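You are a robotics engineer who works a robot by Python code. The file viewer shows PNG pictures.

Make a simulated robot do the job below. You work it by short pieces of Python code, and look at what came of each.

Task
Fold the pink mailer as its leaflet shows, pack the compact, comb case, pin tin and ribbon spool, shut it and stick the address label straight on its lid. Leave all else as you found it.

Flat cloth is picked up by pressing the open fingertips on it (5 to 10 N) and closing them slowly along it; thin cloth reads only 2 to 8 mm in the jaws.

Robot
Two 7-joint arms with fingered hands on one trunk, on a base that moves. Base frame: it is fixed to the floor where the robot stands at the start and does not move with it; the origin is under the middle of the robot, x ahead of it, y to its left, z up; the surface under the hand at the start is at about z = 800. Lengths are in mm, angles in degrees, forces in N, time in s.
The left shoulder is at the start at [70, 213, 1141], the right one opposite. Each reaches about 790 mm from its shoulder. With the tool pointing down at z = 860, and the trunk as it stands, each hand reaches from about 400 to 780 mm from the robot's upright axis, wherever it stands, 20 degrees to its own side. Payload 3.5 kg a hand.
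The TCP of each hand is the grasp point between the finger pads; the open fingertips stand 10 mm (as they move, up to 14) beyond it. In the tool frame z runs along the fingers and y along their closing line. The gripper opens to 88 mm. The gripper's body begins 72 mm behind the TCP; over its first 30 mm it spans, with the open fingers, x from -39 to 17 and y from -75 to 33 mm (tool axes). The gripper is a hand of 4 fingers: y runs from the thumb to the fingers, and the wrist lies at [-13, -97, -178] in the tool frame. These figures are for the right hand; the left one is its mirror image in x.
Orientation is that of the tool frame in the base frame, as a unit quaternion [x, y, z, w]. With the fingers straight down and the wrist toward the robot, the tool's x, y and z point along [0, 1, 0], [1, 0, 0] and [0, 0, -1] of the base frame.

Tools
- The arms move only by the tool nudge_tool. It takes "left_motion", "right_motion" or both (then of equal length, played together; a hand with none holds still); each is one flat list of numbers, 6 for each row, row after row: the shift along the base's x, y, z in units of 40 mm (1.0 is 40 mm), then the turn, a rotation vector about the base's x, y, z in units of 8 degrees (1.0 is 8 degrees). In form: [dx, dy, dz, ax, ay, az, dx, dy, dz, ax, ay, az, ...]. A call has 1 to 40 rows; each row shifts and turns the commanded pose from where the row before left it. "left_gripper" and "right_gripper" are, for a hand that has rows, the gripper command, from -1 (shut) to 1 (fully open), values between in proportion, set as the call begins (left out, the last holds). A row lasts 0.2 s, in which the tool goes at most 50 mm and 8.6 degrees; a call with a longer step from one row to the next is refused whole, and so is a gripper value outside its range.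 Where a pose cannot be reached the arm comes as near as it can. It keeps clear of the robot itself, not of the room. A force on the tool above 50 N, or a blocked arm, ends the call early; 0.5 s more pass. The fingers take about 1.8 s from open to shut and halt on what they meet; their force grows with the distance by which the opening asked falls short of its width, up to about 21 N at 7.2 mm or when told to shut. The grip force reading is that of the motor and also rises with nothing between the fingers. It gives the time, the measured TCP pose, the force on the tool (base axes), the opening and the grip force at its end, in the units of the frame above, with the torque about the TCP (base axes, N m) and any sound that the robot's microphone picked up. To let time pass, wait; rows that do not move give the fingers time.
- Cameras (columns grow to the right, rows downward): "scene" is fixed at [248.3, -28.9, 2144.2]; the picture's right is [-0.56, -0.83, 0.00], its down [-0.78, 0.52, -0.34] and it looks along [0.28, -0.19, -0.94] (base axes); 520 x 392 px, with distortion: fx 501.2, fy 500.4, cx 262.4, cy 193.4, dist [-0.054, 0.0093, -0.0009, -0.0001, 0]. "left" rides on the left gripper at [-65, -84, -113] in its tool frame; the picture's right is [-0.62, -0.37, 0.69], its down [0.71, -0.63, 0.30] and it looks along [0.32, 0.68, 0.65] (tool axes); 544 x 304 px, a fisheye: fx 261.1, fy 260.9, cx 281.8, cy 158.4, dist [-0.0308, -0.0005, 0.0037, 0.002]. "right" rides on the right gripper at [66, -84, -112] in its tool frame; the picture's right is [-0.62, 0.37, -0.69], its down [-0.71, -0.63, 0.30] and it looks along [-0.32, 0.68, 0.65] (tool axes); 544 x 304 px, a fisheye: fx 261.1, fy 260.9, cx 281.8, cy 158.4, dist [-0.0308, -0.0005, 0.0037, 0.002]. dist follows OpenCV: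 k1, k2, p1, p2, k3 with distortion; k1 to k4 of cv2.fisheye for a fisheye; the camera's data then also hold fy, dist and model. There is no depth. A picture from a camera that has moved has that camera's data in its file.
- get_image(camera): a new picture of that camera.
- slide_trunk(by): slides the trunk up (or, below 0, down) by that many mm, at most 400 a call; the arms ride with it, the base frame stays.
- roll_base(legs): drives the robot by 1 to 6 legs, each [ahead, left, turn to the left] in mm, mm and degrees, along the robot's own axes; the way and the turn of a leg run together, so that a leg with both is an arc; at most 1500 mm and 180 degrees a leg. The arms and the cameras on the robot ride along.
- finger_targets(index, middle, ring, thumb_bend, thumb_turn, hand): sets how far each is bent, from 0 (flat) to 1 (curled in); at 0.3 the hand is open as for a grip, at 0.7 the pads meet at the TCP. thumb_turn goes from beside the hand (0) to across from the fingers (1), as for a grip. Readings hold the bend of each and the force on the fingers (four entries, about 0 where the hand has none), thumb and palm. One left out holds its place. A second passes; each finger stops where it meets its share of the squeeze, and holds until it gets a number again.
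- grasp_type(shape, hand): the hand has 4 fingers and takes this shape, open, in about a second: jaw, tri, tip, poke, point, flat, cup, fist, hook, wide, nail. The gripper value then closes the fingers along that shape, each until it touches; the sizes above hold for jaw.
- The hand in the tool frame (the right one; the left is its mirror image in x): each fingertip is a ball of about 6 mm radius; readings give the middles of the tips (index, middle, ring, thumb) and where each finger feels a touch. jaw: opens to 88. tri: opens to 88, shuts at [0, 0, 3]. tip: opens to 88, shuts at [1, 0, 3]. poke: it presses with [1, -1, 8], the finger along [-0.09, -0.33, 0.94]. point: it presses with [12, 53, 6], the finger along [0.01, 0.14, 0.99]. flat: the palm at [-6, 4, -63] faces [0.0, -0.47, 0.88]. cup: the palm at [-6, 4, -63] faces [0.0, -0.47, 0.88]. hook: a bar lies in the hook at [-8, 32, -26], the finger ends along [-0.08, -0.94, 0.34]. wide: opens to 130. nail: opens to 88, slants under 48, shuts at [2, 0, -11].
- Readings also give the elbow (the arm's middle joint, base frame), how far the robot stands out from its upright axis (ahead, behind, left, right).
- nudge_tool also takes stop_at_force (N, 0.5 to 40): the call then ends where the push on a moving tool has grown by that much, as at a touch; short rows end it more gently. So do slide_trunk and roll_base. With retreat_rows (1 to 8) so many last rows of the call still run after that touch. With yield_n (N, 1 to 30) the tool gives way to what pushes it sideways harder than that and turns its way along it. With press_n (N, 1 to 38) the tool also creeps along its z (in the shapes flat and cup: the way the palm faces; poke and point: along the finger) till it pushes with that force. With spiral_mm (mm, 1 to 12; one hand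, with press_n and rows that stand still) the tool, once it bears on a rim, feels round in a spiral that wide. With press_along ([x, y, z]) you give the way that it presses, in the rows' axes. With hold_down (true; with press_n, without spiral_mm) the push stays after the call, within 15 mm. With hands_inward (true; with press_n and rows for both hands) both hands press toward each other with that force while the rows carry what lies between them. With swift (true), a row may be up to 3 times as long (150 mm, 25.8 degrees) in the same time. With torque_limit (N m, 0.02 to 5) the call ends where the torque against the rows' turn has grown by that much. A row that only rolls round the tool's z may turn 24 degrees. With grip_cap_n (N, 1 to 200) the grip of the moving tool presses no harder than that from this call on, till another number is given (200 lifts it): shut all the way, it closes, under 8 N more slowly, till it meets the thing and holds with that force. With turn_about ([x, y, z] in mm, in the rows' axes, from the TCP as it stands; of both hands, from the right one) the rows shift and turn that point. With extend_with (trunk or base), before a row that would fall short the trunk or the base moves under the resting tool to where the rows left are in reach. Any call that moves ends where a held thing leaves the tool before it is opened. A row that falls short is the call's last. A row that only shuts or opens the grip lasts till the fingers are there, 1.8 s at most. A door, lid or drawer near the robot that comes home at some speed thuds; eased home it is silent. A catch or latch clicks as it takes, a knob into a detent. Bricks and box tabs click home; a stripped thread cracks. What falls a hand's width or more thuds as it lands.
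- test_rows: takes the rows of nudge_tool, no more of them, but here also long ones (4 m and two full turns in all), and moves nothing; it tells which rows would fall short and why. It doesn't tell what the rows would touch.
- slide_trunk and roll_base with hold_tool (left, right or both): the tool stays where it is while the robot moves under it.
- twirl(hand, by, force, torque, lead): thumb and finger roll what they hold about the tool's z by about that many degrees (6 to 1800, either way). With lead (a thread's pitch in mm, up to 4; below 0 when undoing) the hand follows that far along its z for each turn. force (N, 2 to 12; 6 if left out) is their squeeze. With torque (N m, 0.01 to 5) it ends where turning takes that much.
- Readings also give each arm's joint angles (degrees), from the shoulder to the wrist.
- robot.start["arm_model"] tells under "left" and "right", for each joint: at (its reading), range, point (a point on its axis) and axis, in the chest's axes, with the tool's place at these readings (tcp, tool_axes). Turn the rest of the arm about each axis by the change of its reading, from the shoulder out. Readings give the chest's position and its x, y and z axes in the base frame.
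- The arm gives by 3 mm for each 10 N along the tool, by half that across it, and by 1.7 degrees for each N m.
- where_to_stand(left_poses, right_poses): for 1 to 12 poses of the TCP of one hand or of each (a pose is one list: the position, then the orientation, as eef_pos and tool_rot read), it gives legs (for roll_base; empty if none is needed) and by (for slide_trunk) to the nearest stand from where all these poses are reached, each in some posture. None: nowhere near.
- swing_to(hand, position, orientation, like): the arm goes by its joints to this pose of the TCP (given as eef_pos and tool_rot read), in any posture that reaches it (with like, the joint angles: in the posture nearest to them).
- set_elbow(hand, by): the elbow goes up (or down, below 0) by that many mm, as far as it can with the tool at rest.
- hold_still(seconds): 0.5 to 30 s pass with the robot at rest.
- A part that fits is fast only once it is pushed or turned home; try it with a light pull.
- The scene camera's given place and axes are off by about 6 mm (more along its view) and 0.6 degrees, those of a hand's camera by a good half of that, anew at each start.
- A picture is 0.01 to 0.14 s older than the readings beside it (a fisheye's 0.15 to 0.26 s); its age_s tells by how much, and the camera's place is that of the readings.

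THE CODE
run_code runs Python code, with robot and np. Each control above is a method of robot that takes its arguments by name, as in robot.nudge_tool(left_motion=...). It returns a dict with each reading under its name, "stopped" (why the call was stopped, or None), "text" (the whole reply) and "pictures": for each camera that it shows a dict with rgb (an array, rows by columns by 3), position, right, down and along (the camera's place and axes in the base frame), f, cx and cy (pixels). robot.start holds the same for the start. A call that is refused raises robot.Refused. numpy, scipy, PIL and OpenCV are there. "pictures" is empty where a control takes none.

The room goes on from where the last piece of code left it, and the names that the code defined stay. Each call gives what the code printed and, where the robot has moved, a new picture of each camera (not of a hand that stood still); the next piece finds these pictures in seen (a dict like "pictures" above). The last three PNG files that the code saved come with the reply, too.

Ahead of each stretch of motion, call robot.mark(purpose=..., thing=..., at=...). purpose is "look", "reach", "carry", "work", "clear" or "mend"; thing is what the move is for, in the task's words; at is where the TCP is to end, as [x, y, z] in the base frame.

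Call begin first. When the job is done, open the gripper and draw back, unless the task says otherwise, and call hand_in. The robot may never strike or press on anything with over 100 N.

Request:
begin()

```text
The code runs in /workdir/runs/start0.
clock: 0.0
left_eef_pos: [552.9, -100.4, 1083.2]
left_tool_rot: [0.707, 0.707, 0.001, -0.001]
left_ft_force: [0.8, 0.1, 0.0]
left_moment: [0.01, 0.03, 0.0]
left_gripper_width: 87.7
left_grip_force: 0.0
left_shape: jaw
left_bend: [0.3, 0.3, 0.3, 0.3, 0.97]
left_finger forces: [0.0, 0.0, 0.0, 0.1, 0.1, 0.0]
left_fingertips: [[-5.4, 48.9, 2.3], [8.6, 49.0, 2.7], [22.7, 49.9, -0.4], [0.2, -50.5, 1.4]]
left_joint angles: [129.8, -16.0, 67.0, 61.0, 70.1, -13.6, -11.1]
left_elbow: [290.2, 105.1, 1311.6]
right_eef_pos: [376.8, -402.2, 1041.9]
right_tool_rot: [0.707, 0.707, 0.0, -0.001]
right_ft_force: [-0.8, 0.5, -0.1]
right_moment: [0.02, -0.03, -0.05]
right_gripper_width: 87.8
right_grip_force: 0.1
right_shape: jaw
right_bend: [0.3, 0.3, 0.3, 0.3, 0.97]
right_finger forces: [0.1, 0.0, 0.0, 0.0, 0.0, 0.0]
right_fingertips: [[5.4, 49.2, 1.3], [-9.3, 50.4, 3.4], [-23.3, 49.9, -0.8], [0.3, -49.7, 0.9]]
right_joint angles: [165.2, 2.8, -57.6, 129.9, -41.3, -10.8, -36.1]
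right_elbow: [160.1, -252.5, 1420.6]
trunk travel left (down, up): [-705.0, 135.0]
robot x, y, heading: [-1.8, 3.0, 0.1]
stands out: [617.0, 265.0, 277.0, 465.0]
chest position: [3.5, -2.9, 1142.5]
chest axes: [[1.0, 0.0, -0.0027], [0.0, 1.0, 0.0016], [0.0027, -0.0016, 1.0]]
at 0 s; pictures: scene, right, left
```

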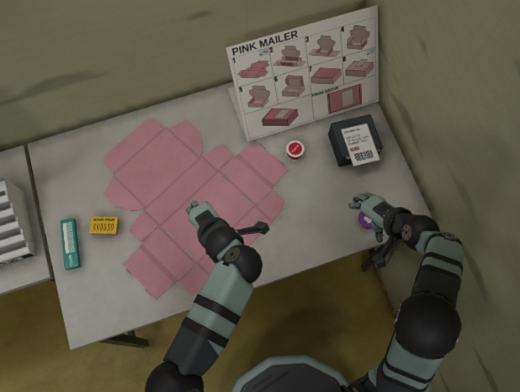

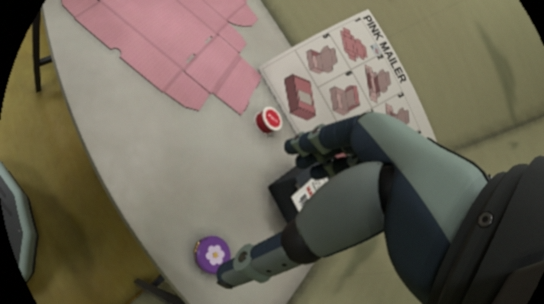

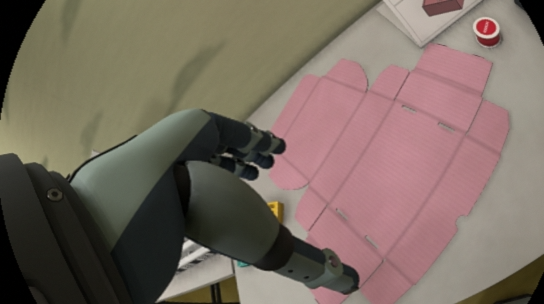

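```python
from PIL import Image
import cv2, os
print(robot.start.keys())
for k,v in robot.start['pictures'].items():
    print(k, {a:(b if a!='rgb' else b.shape) for a,b in v.items()})
def up(img, box, s, name):
    x0,y0,x1,y1=box
    im=Image.fromarray(img[y0:y1,x0:x1]).resize(((x1-x0)*s,(y1-y0)*s),Image.LANCZOS)
    im.save(name)
P=robot.start['pictures']
up(P['scene']['rgb'],(215,0,395,150),7,'a.png')
up(P['right']['rgb'],(250,0,440,160),6,'b.png')
up(P['scene']['rgb'],(40,100,320,320),5,'c.png')
print(robot.start['arm_model'])
```

```text
dict_keys(['stopped', 'text', 'clock', 'left_eef_pos', 'left_tool_rot', 'left_ft_force', 'left_moment', 'left_gripper_width', 'left_grip_force', 'left_shape', 'left_bend', 'left_finger forces', 'left_fingertips', 'left_joint angles', 'left_elbow', 'right_eef_pos', 'right_tool_rot', 'right_ft_force', 'right_moment', 'right_gripper_width', 'right_grip_force', 'right_shape', 'right_bend', 'right_finger forces', 'right_fingertips', 'right_joint angles', 'right_elbow', 'trunk travel left (down, up)', 'robot x, y, heading', 'stands out', 'chest position', 'chest axes', 'pictures', 'arm_model'])
scene {'position': array([ 248.3,  -28.9, 2144.2]), 'right': array([-0.5572, -0.8304,  0.    ]), 'down': array([-0.7822,  0.5248, -0.3358]), 'along': array([ 0.2789, -0.1871, -0.9419]), 'f': 501.2, 'cx': 262.4, 'cy': 193.4, 'fy': 500.4, 'dist': array([-0.054 ,  0.0093, -0.0009, -0.0001,  0.    ]), 'model': 'radial', 'age_s': 0.09, 'rgb': (392, 520, 3)}
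right {'position': array([ 293.1, -337.2, 1154.7]), 'right': array([ 0.37  , -0.6212,  0.6908]), 'down': array([-0.6302, -0.7142, -0.3046]), 'along': array([ 0.6826, -0.3226, -0.6557]), 'f': 261.1, 'cx': 281.8, 'cy': 158.4, 'fy': 260.9, 'dist': array([-0.0308, -0.0005,  0.0037,  0.002 ]), 'model': 'fisheye', 'age_s': 0.214, 'rgb': (304, 544, 3)}
left {'position': array([ 468.9, -165. , 1195.1]), 'right': array([-0.3688, -0.6201, -0.6925]), 'down': array([-0.631 ,  0.714 , -0.3034]), 'along': array([ 0.6826,  0.325 , -0.6545]), 'f': 261.1, 'cx': 281.8, 'cy': 158.4, 'fy': 260.9, 'dist': array([-0.0308, -0.0005,  0.0037,  0.002 ]), 'model': 'fisheye', 'age_s': 0.191, 'rgb': (304, 544, 3)}
{'left': {'at': [129.84, -16.03, 66.99, 60.95, 70.14, -13.59, -11.12], 'range': [[-66.0, 170.0], [-23.0, 147.0], [-147.0, 147.0], [2.0, 144.0], [-84.0, 84.0], [-115.0, 115.0], [-172.0, 172.0]], 'point': [[66.9, 147.3, 0.1], [66.9, 214.8, 0.0], [132.1, 190.4, 54.7], [285.9, 108.0, 169.0], [393.9, -87.7, 168.3], [449.7, -84.5, 122.5], [483.0, -84.6, 78.7]], 'axis': [[0.0, -1.0, 0.0016], [-0.6427, 0.0013, 0.7661], [-0.7363, 0.2752, -0.6181], [0.6742, 0.3747, -0.6364], [0.6163, 0.1893, 0.7644], [0.1537, -0.9809, 0.1191], [-0.606, 0.0016, 0.7955]], 'slides': [False, False, False, False, False, False, False], 'tcp': [547.5, -97.5, -54.8], 'tool_axes': [[-0.0002, 1.0, -0.0022], [1.0, 0.0002, 0.0052], [0.0052, -0.0022, -1.0]]}, 'right': {'at': [165.24, 2.82, -57.64, 129.85, -41.26, -10.78, -36.1], 'range': [[-66.0, 170.0], [-23.0, 147.0], [-147.0, 147.0], [2.0, 144.0], [-84.0, 84.0], [-115.0, 115.0], [-172.0, 172.0]], 'point': [[66.9, -143.5, 0.6], [66.9, -211.0, 0.7], [89.2, -215.2, 86.3], [155.9, -249.5, 280.9], [221.5, -403.0, 132.3], [273.2, -411.1, 82.4], [306.5, -411.2, 38.6]], 'axis': [[0.0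, -1.0, 0.0016], [0.9677, -0.0004, -0.2522], [0.2519, -0.0476, 0.9666], [0.824, 0.5343, -0.1884], [-0.5186, 0.5773, -0.6307], [-0.469, -0.8088, -0.3548], [0.6053, -0.0018, -0.796]], 'slides': [False, False, False, False, False, False, False], 'tcp': [370.9, -398.9, -95.0], 'tool_axes': [[0.0, 1.0, -0.0022], [1.0, 0.0, 0.0044], [0.0044, -0.0022, -1.0]]}}
at 0 s; pictures: a.png, b.png, c.png
```

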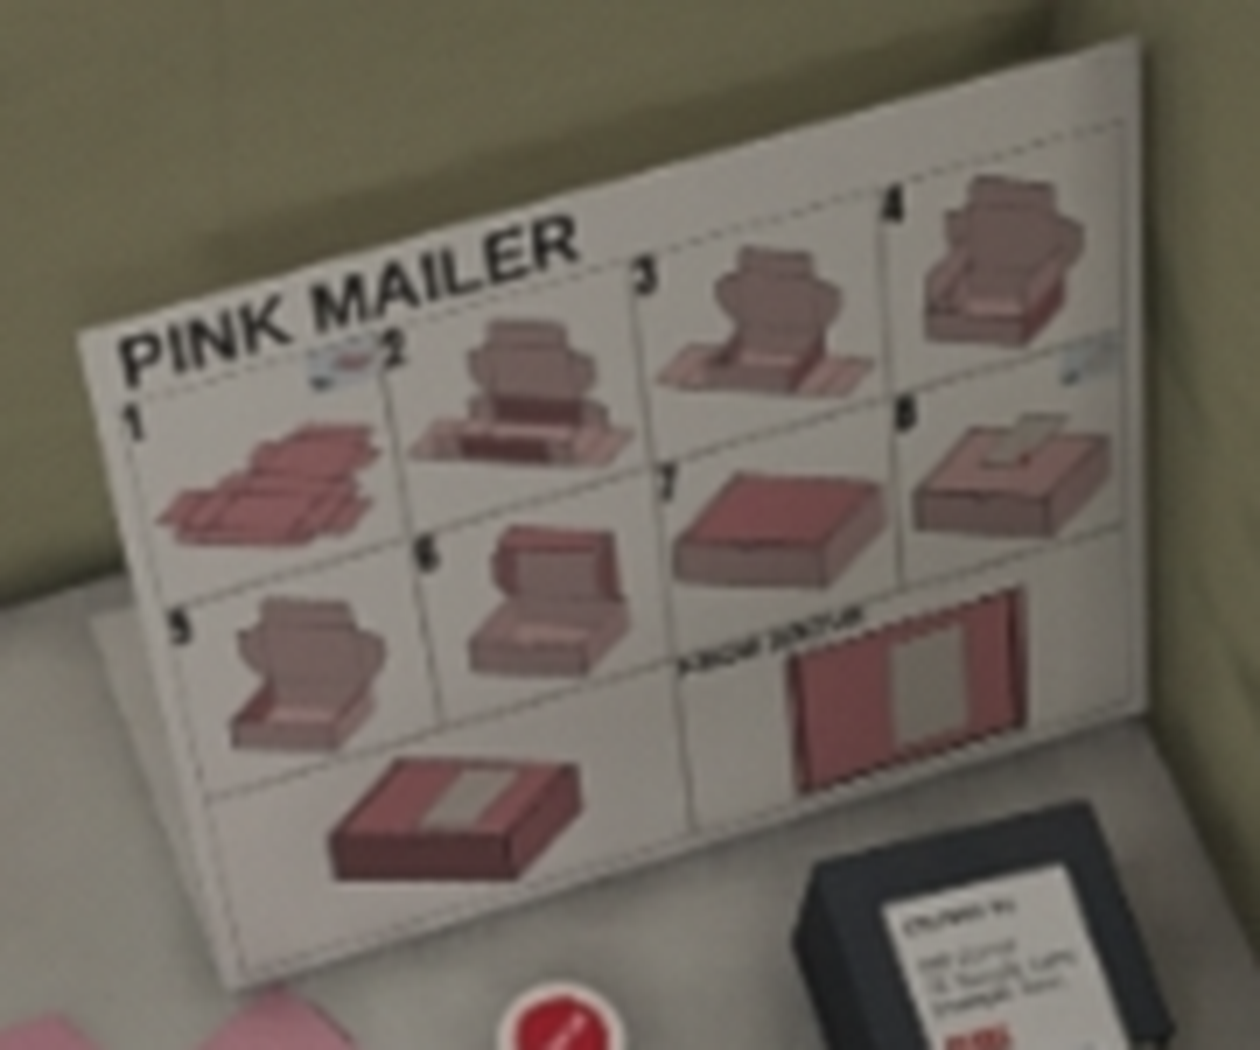

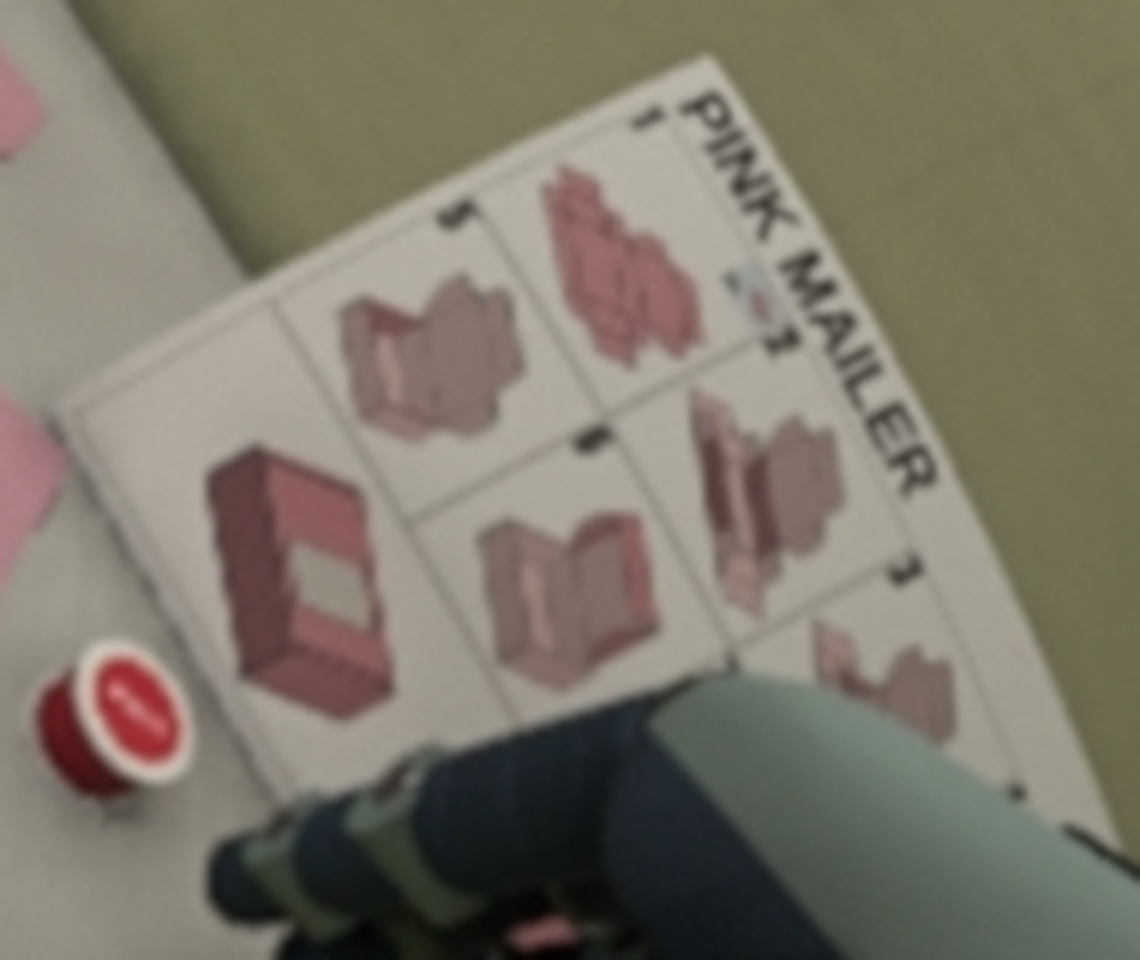

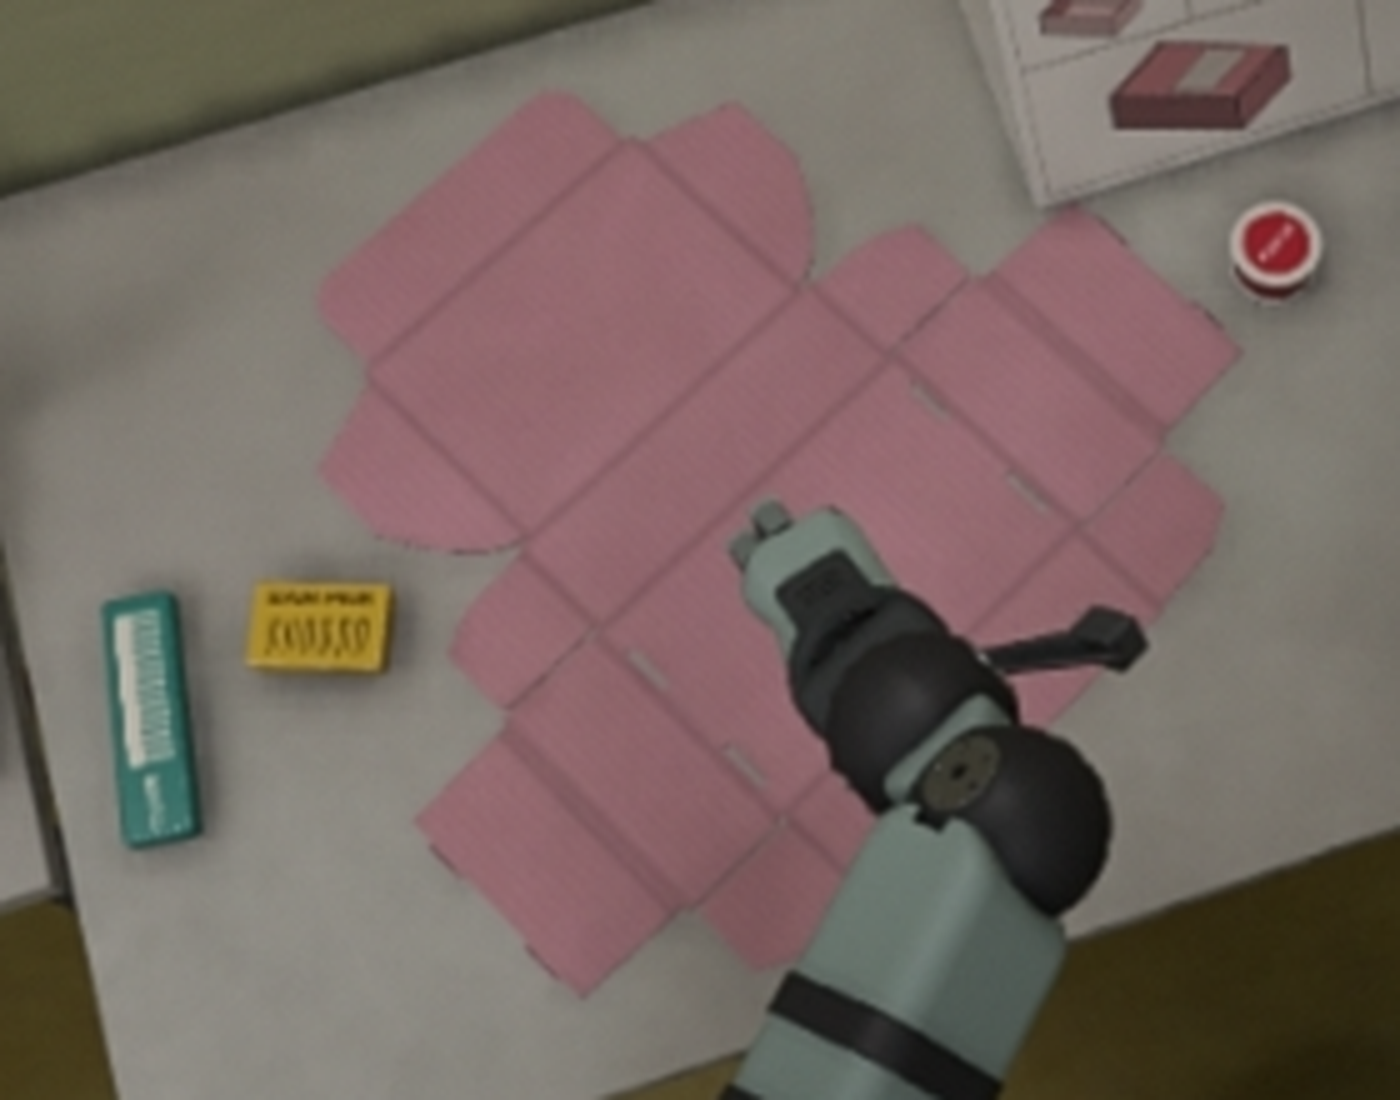

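```python
from scipy.spatial.transform import Rotation as Rot
def axes(c): return np.array([c['right'],c['down'],c['along']],float)
def proj(c,pts):
    pts=np.asarray(pts,float); sh=pts.shape[:-1]
    q=(pts.reshape(-1,3)-c['position'])@axes(c).T
    d=c['dist']
    if c['model']=='fisheye':
        r=np.hypot(q[:,0],q[:,1])+1e-9; th=np.arctan2(r,q[:,2])
        td=th*(1+d[0]*th**2+d[1]*th**4+d[2]*th**6+d[3]*th**8)
        x=q[:,0]/r*td; y=q[:,1]/r*td
        bad=th>1.35; x[bad]=-99
    else:
        a=q[:,0]/q[:,2]; b=q[:,1]/q[:,2]; r2=a*a+b*b
        k=1+d[0]*r2+d[1]*r2**2+d[4]*r2**3
        x=a*k+2*d[2]*a*b+d[3]*(r2+2*a*a); y=b*k+d[2]*(r2+2*b*b)+2*d[3]*a*b
    return np.stack([x*c['f']+c['cx'],y*c['fy']+c['cy']],-1).reshape(*sh,2)
def ray(c,uv):
    K=np.array([[c['f'],0,c['cx']],[0,c['fy'],c['cy']],[0,0,1]])
    p=np.array(uv,float).reshape(1,1,2)
    if c['model']=='fisheye': n=cv2.fisheye.undistortPoints(p,K,np.array(c['dist'])).ravel()
    else: n=cv2.undistortPoints(p,K,np.array(c['dist'])).ravel()
    v=np.array([n[0],n[1],1])@axes(c); return v/np.linalg.norm(v)
def hit(c,uv,z):
    v=ray(c,uv); return c['position']+v*(z-c['position'][2])/v[2]
def tri(obs):
    A=np.zeros((3,3));b=np.zeros(3)
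    for c,uv in obs:
        v=ray(c,uv);M=np.eye(3)-np.outer(v,v);A+=M;b+=M@c['position']
    p=np.linalg.solve(A,b)
    return p,[np.linalg.norm(proj(c,p)-np.array(uv)) for c,uv in obs]
def ortho(c,xr,yr,z,s=2,grid=50,name=None):
    # image up = +x, image left = +y
    xs=np.arange(xr[1],xr[0],-1/s); ys=np.arange(yr[1],yr[0],-1/s)
    X,Y=np.meshgrid(xs,ys,indexing='ij')
    uv=proj(c,np.stack([X,Y,np.full_like(X,z)],-1)).astype(np.float32)
    im=cv2.remap(c['rgb'],uv[...,0],uv[...,1],cv2.INTER_CUBIC)
    if grid:
        ov=im.copy()
        for x in range(int(np.ceil(xr[0]/grid))*grid,int(xr[1]),grid):
            r=int((xr[1]-x)*s); cv2.line(ov,(0,r),(im.shape[1],r),(0,255,255),1); cv2.putText(im,str(x),(2,r-2),0,0.45,(255,255,0),1)
        for y in range(int(np.ceil(yr[0]/grid))*grid,int(yr[1]),grid):
            q=int((yr[1]-y)*s); cv2.line(ov,(q,0),(q,im.shape[0]),(0,255,255),1); cv2.putText(im,str(y),(q+2,12),0,0.45,(255,255,0),1)
        im=cv2.addWeighted(im,0.8,ov,0.2,0)
    if name: Image.fromarray(im).save(name)
    return im
def avg(cam,n=8):
    cs=[robot.get_image(camera=cam)['pictures'][cam] for i in range(n)]
    c=dict(cs[-1]); c['rgb']=np.mean([k['rgb'] for k in cs],0).round().astype(np.uint8); return c
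S0=avg('scene');L0=avg('left');R0=avg('right')
ortho(S0,(150,1050),(-750,450),800,1.2,name='a.png')
ortho(L0,(350,950),(-400,300),800,2,name='b.png')
ortho(R0,(150,950),(-700,300),800,1.4,name='c.png');
```

```text
at 0 s; pictures: a.png, b.png, c.png
```

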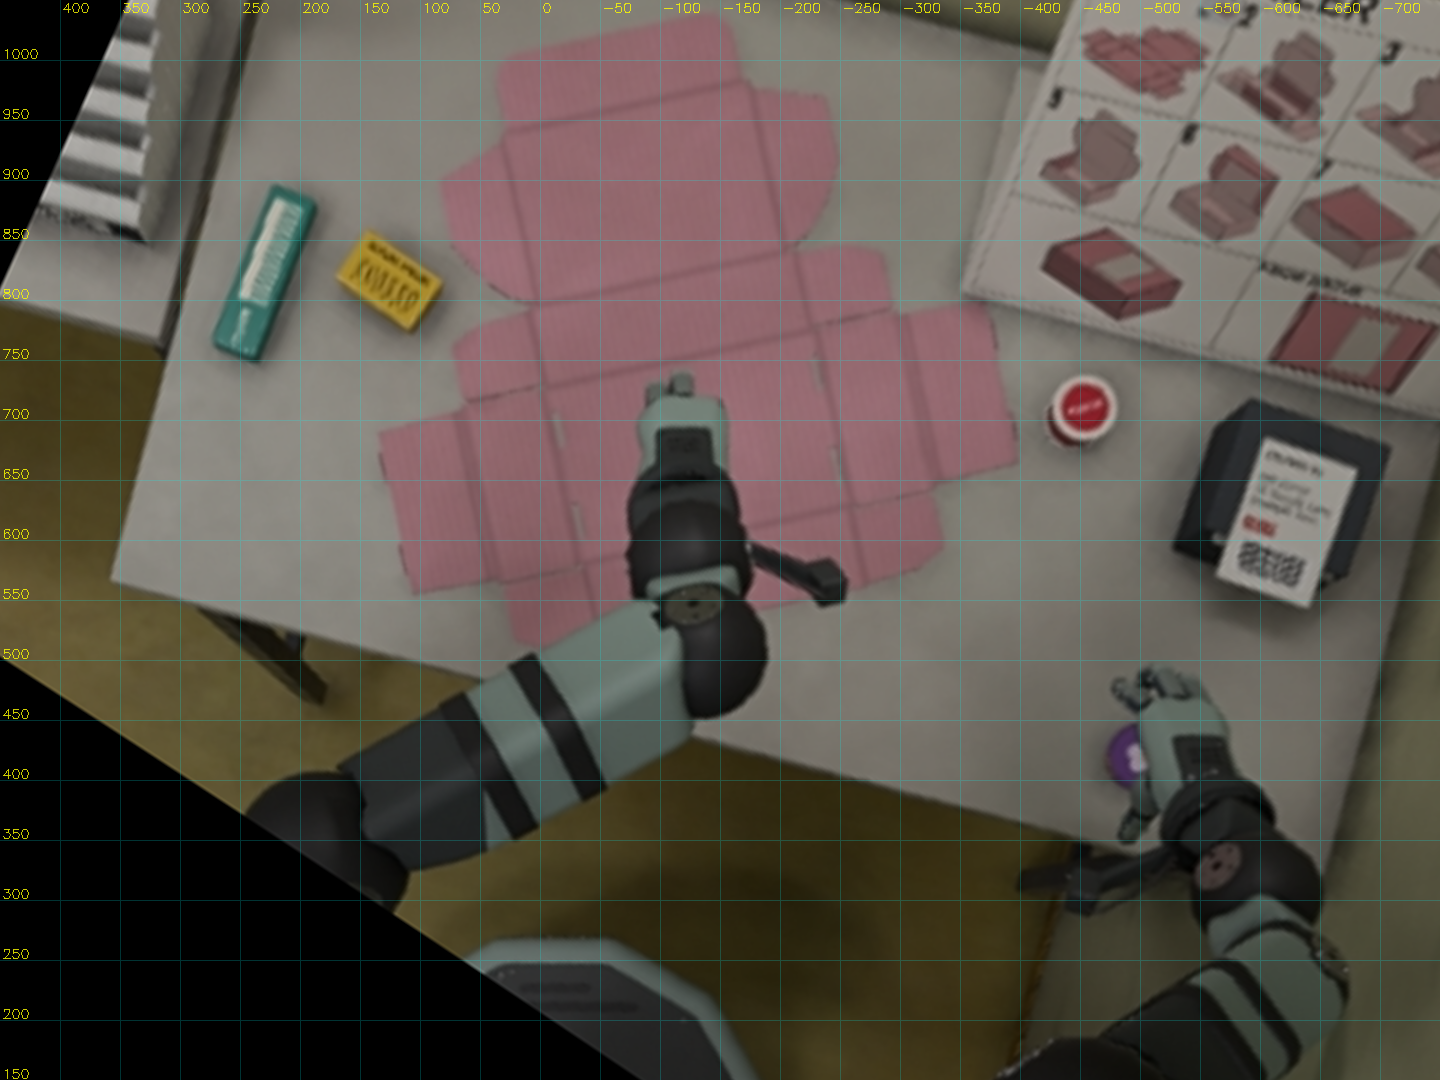

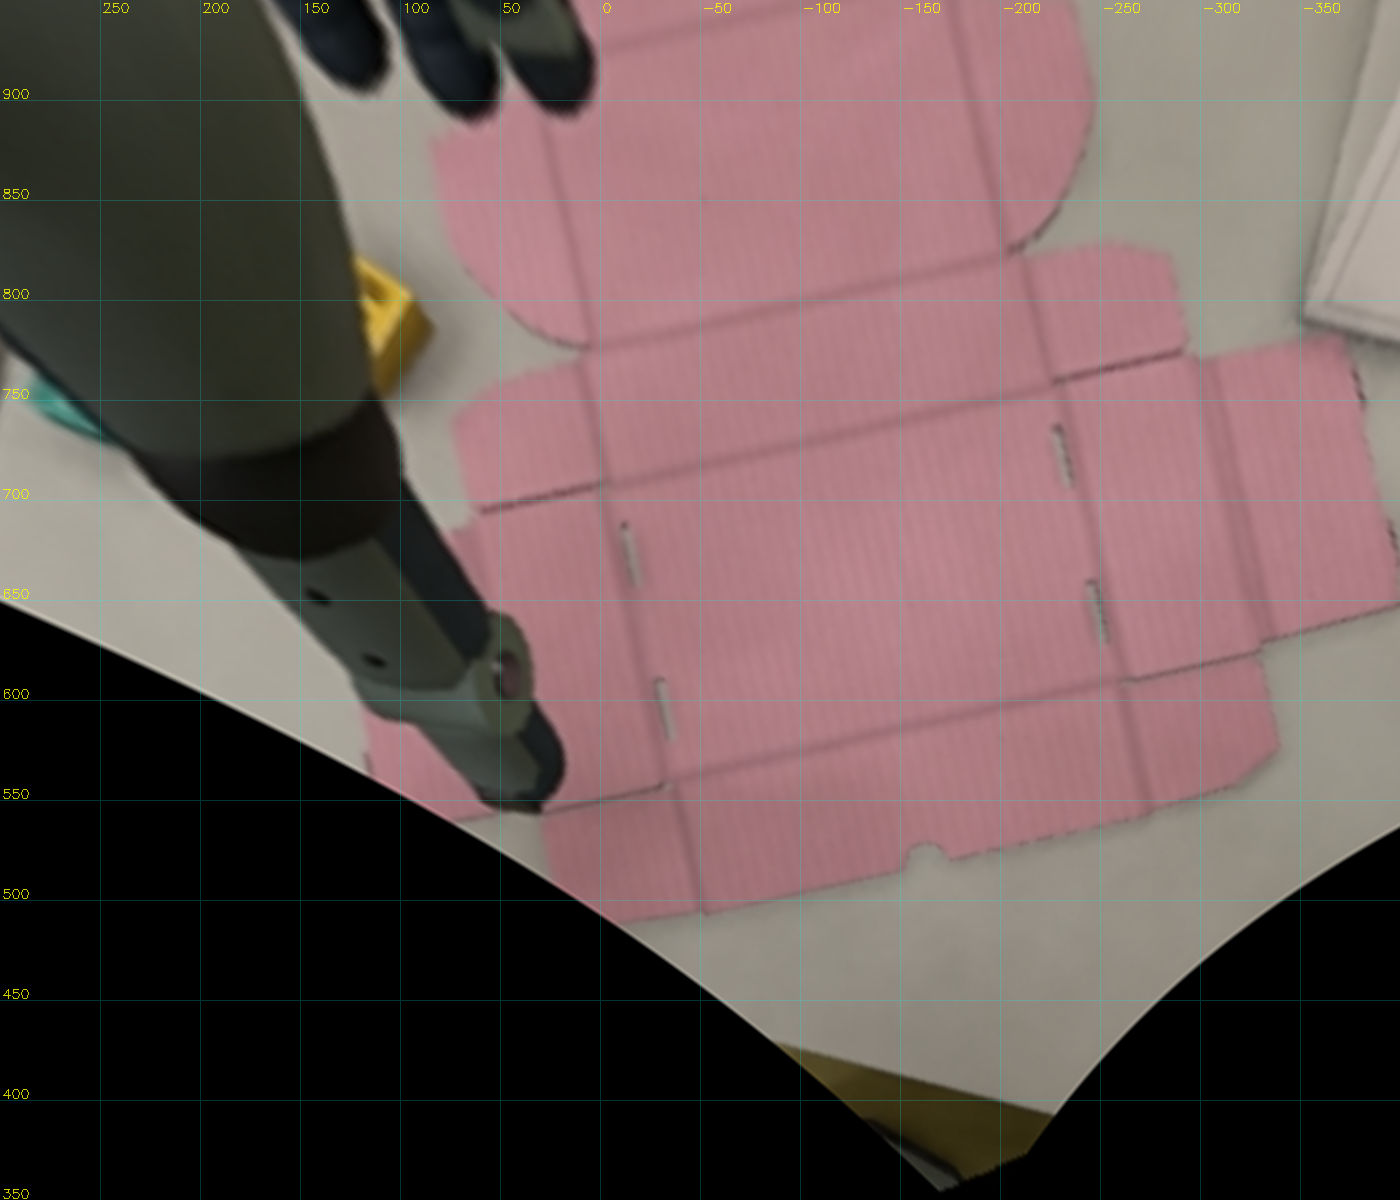

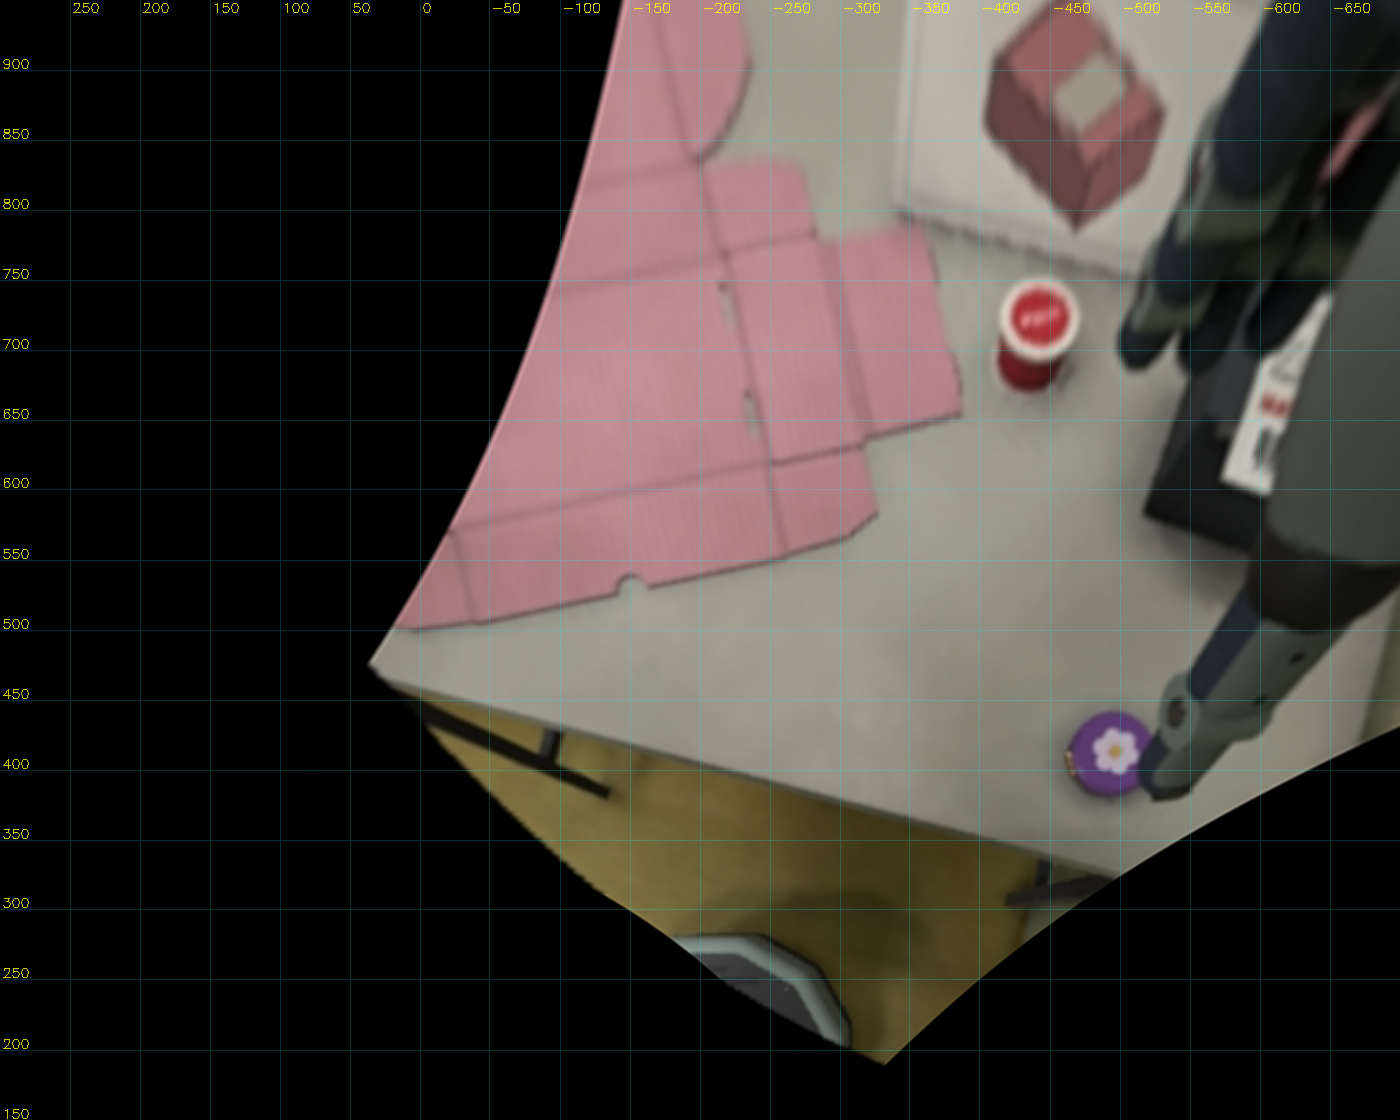

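```python
S0=avg('scene',24)
src=np.float32([[215+78/7,331/7],[215+1137/7,35/7],[215+1148/7,716/7],[215+228/7,992/7]])-0.5
W,H=1500,1080
M=cv2.getPerspectiveTransform(src,np.float32([[0,0],[W,0],[W,H],[0,H]]))
im=cv2.warpPerspective(S0['rgb'],M,(W,H),flags=cv2.INTER_LANCZOS4).astype(float)
im=im+1.2*(im-cv2.GaussianBlur(im,(0,0),9))
Image.fromarray(np.clip(im*1.5,0,255).astype(np.uint8)).save('a.png')
up(S0['rgb'],(280,100,410,250),8,'b.png')
up(L0['rgb'],(250,0,544,304),4,'c.png')
```

```text
at 0 s; pictures: a.png, b.png, c.png
```

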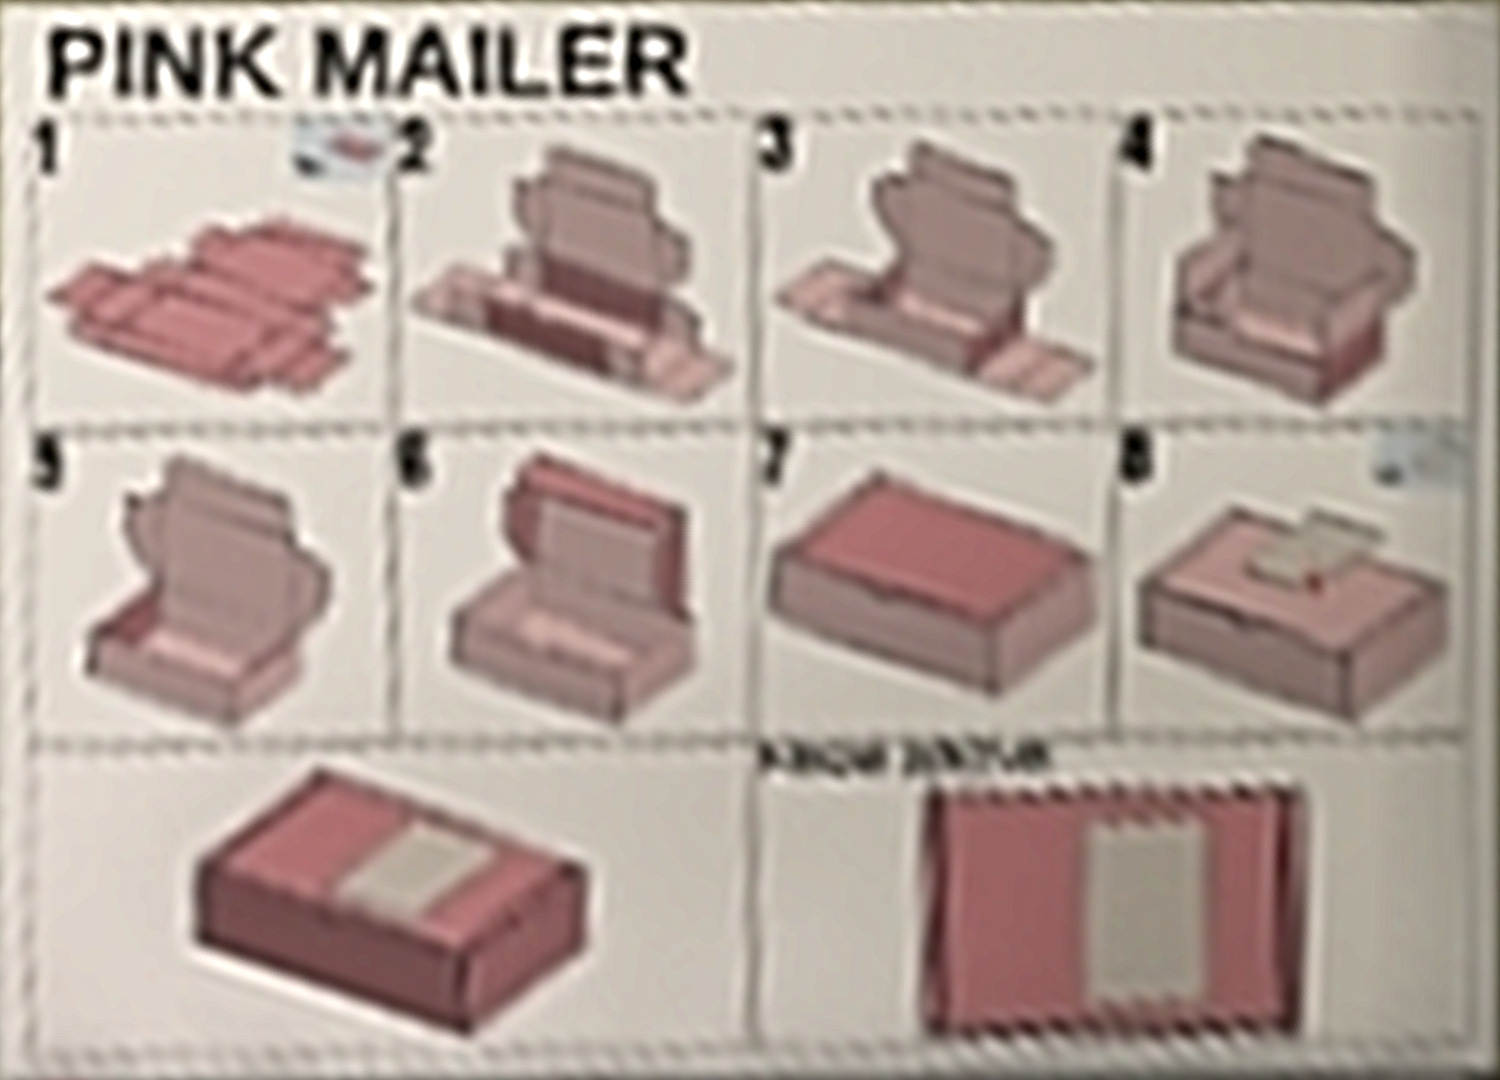

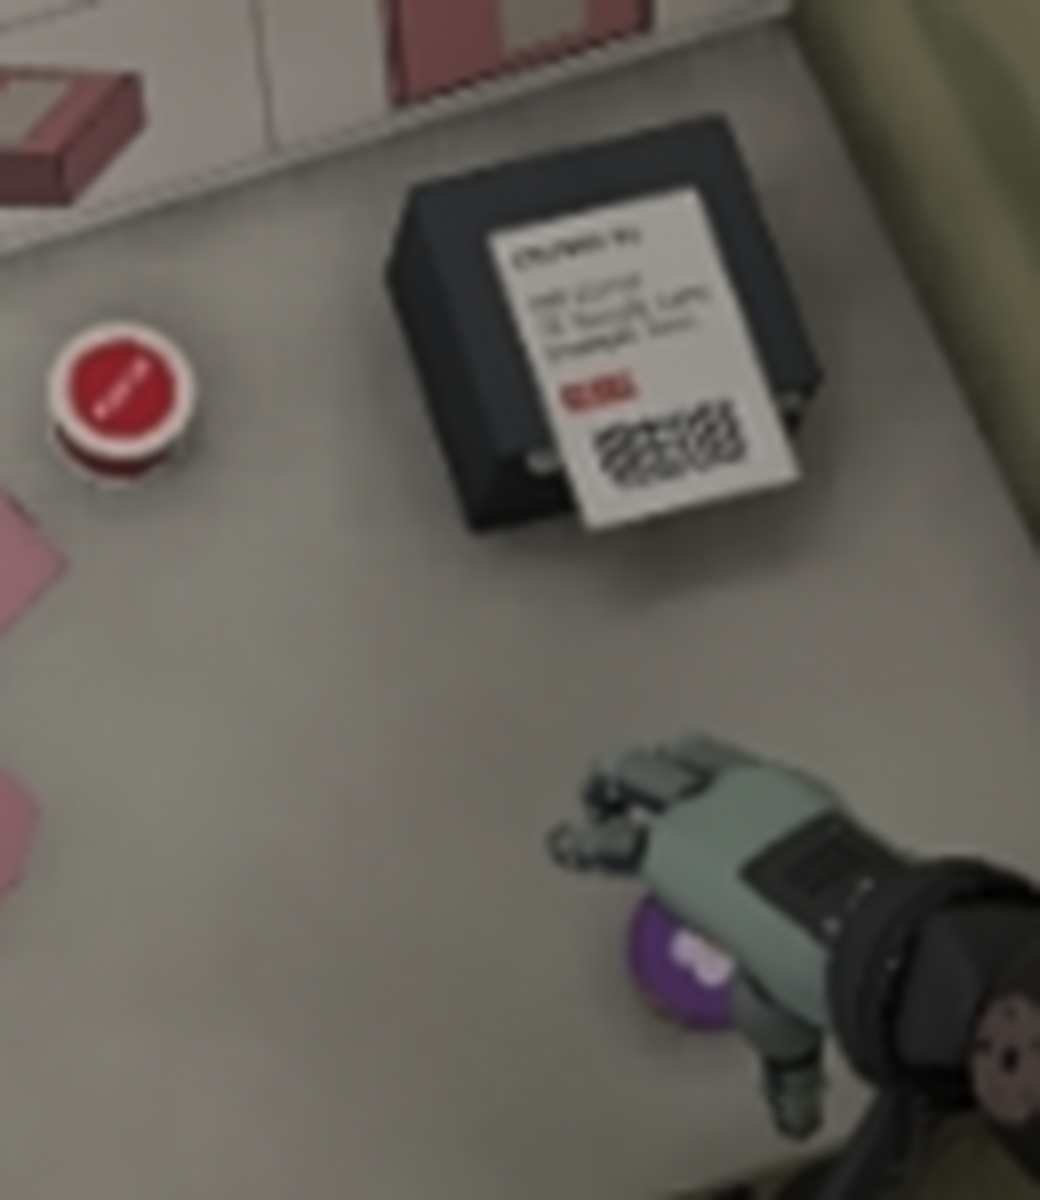

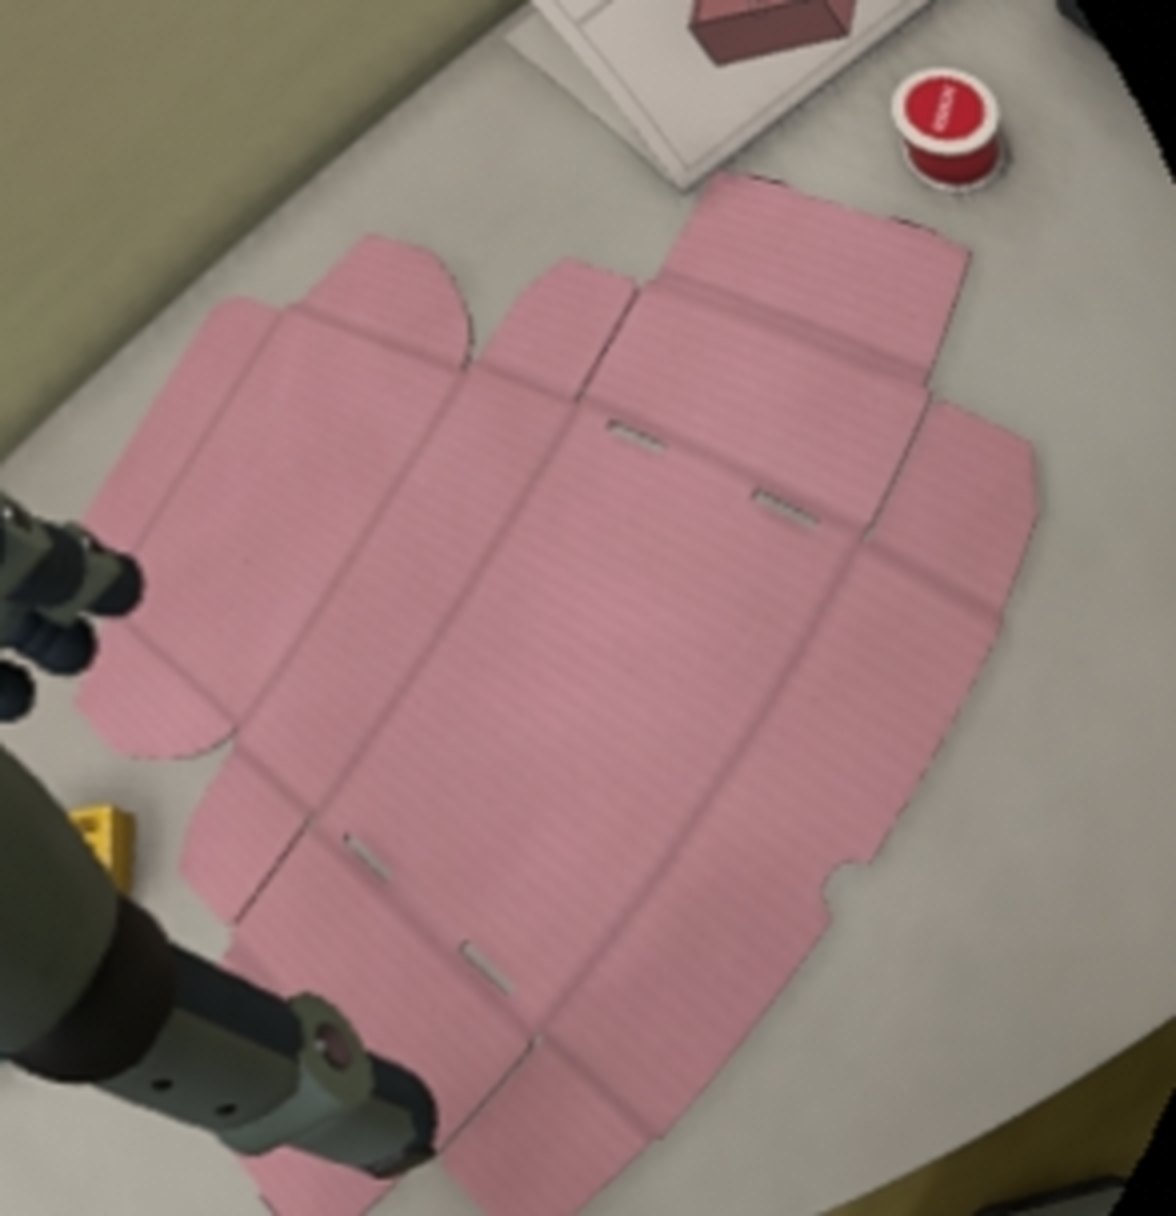

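```python
def frame(x,y,a,z=800):
    T=np.eye(4);T[:3,:3]=Rot.from_euler('z',a,degrees=True).as_matrix();T[:3,3]=[x,y,z];return T
def tf(T,p): 
    p=np.asarray(p,float); return p@T[:3,:3].T+T[:3,3]
def orthoB(c,T,ur,vr,w=0,s=2,grid=20,name=None,gain=1.0):
    us=np.arange(ur[1],ur[0],-1/s); vs=np.arange(vr[1],vr[0],-1/s)
    U,V=np.meshgrid(us,vs,indexing='ij')
    uv=proj(c,tf(T,np.stack([U,V,np.full_like(U,w)],-1))).astype(np.float32)
    im=cv2.remap(c['rgb'],uv[...,0],uv[...,1],cv2.INTER_CUBIC)
    im=np.clip(im*gain,0,255).astype(np.uint8)
    if grid:
        ov=im.copy()
        for x in range(int(np.ceil(ur[0]/grid))*grid,int(ur[1]),grid):
            r=int(round((ur[1]-x)*s)); cv2.line(ov,(0,r),(im.shape[1],r),(0,255,255),1); cv2.putText(im,str(x),(2,r-2),0,0.4,(255,255,0),1)
        for y in range(int(np.ceil(vr[0]/grid))*grid,int(vr[1]),grid):
            q=int(round((vr[1]-y)*s)); cv2.line(ov,(q,0),(q,im.shape[0]),(0,255,255),1); cv2.putText(im,str(y),(q+2,12),0,0.35,(255,255,0),1)
        im=cv2.addWeighted(im,0.85,ov,0.15,0)
    if name: Image.fromarray(im).save(name)
    return im
orthoB(L0,frame(658.9,-130.6,12.6),(-170,370),(-290,290),1,2.4,name='a.png')
orthoB(R0,frame(669.7,-120,12.3),(-170,370),(-290,290),1,2.4,name='b.png')
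orthoB(S0,frame(677.3,-130.2,12.8),(-170,370),(-290,290),1,2.4,name='c.png',gain=1.3);
```

```text
at 0 s; pictures: a.png, b.png, c.png
```

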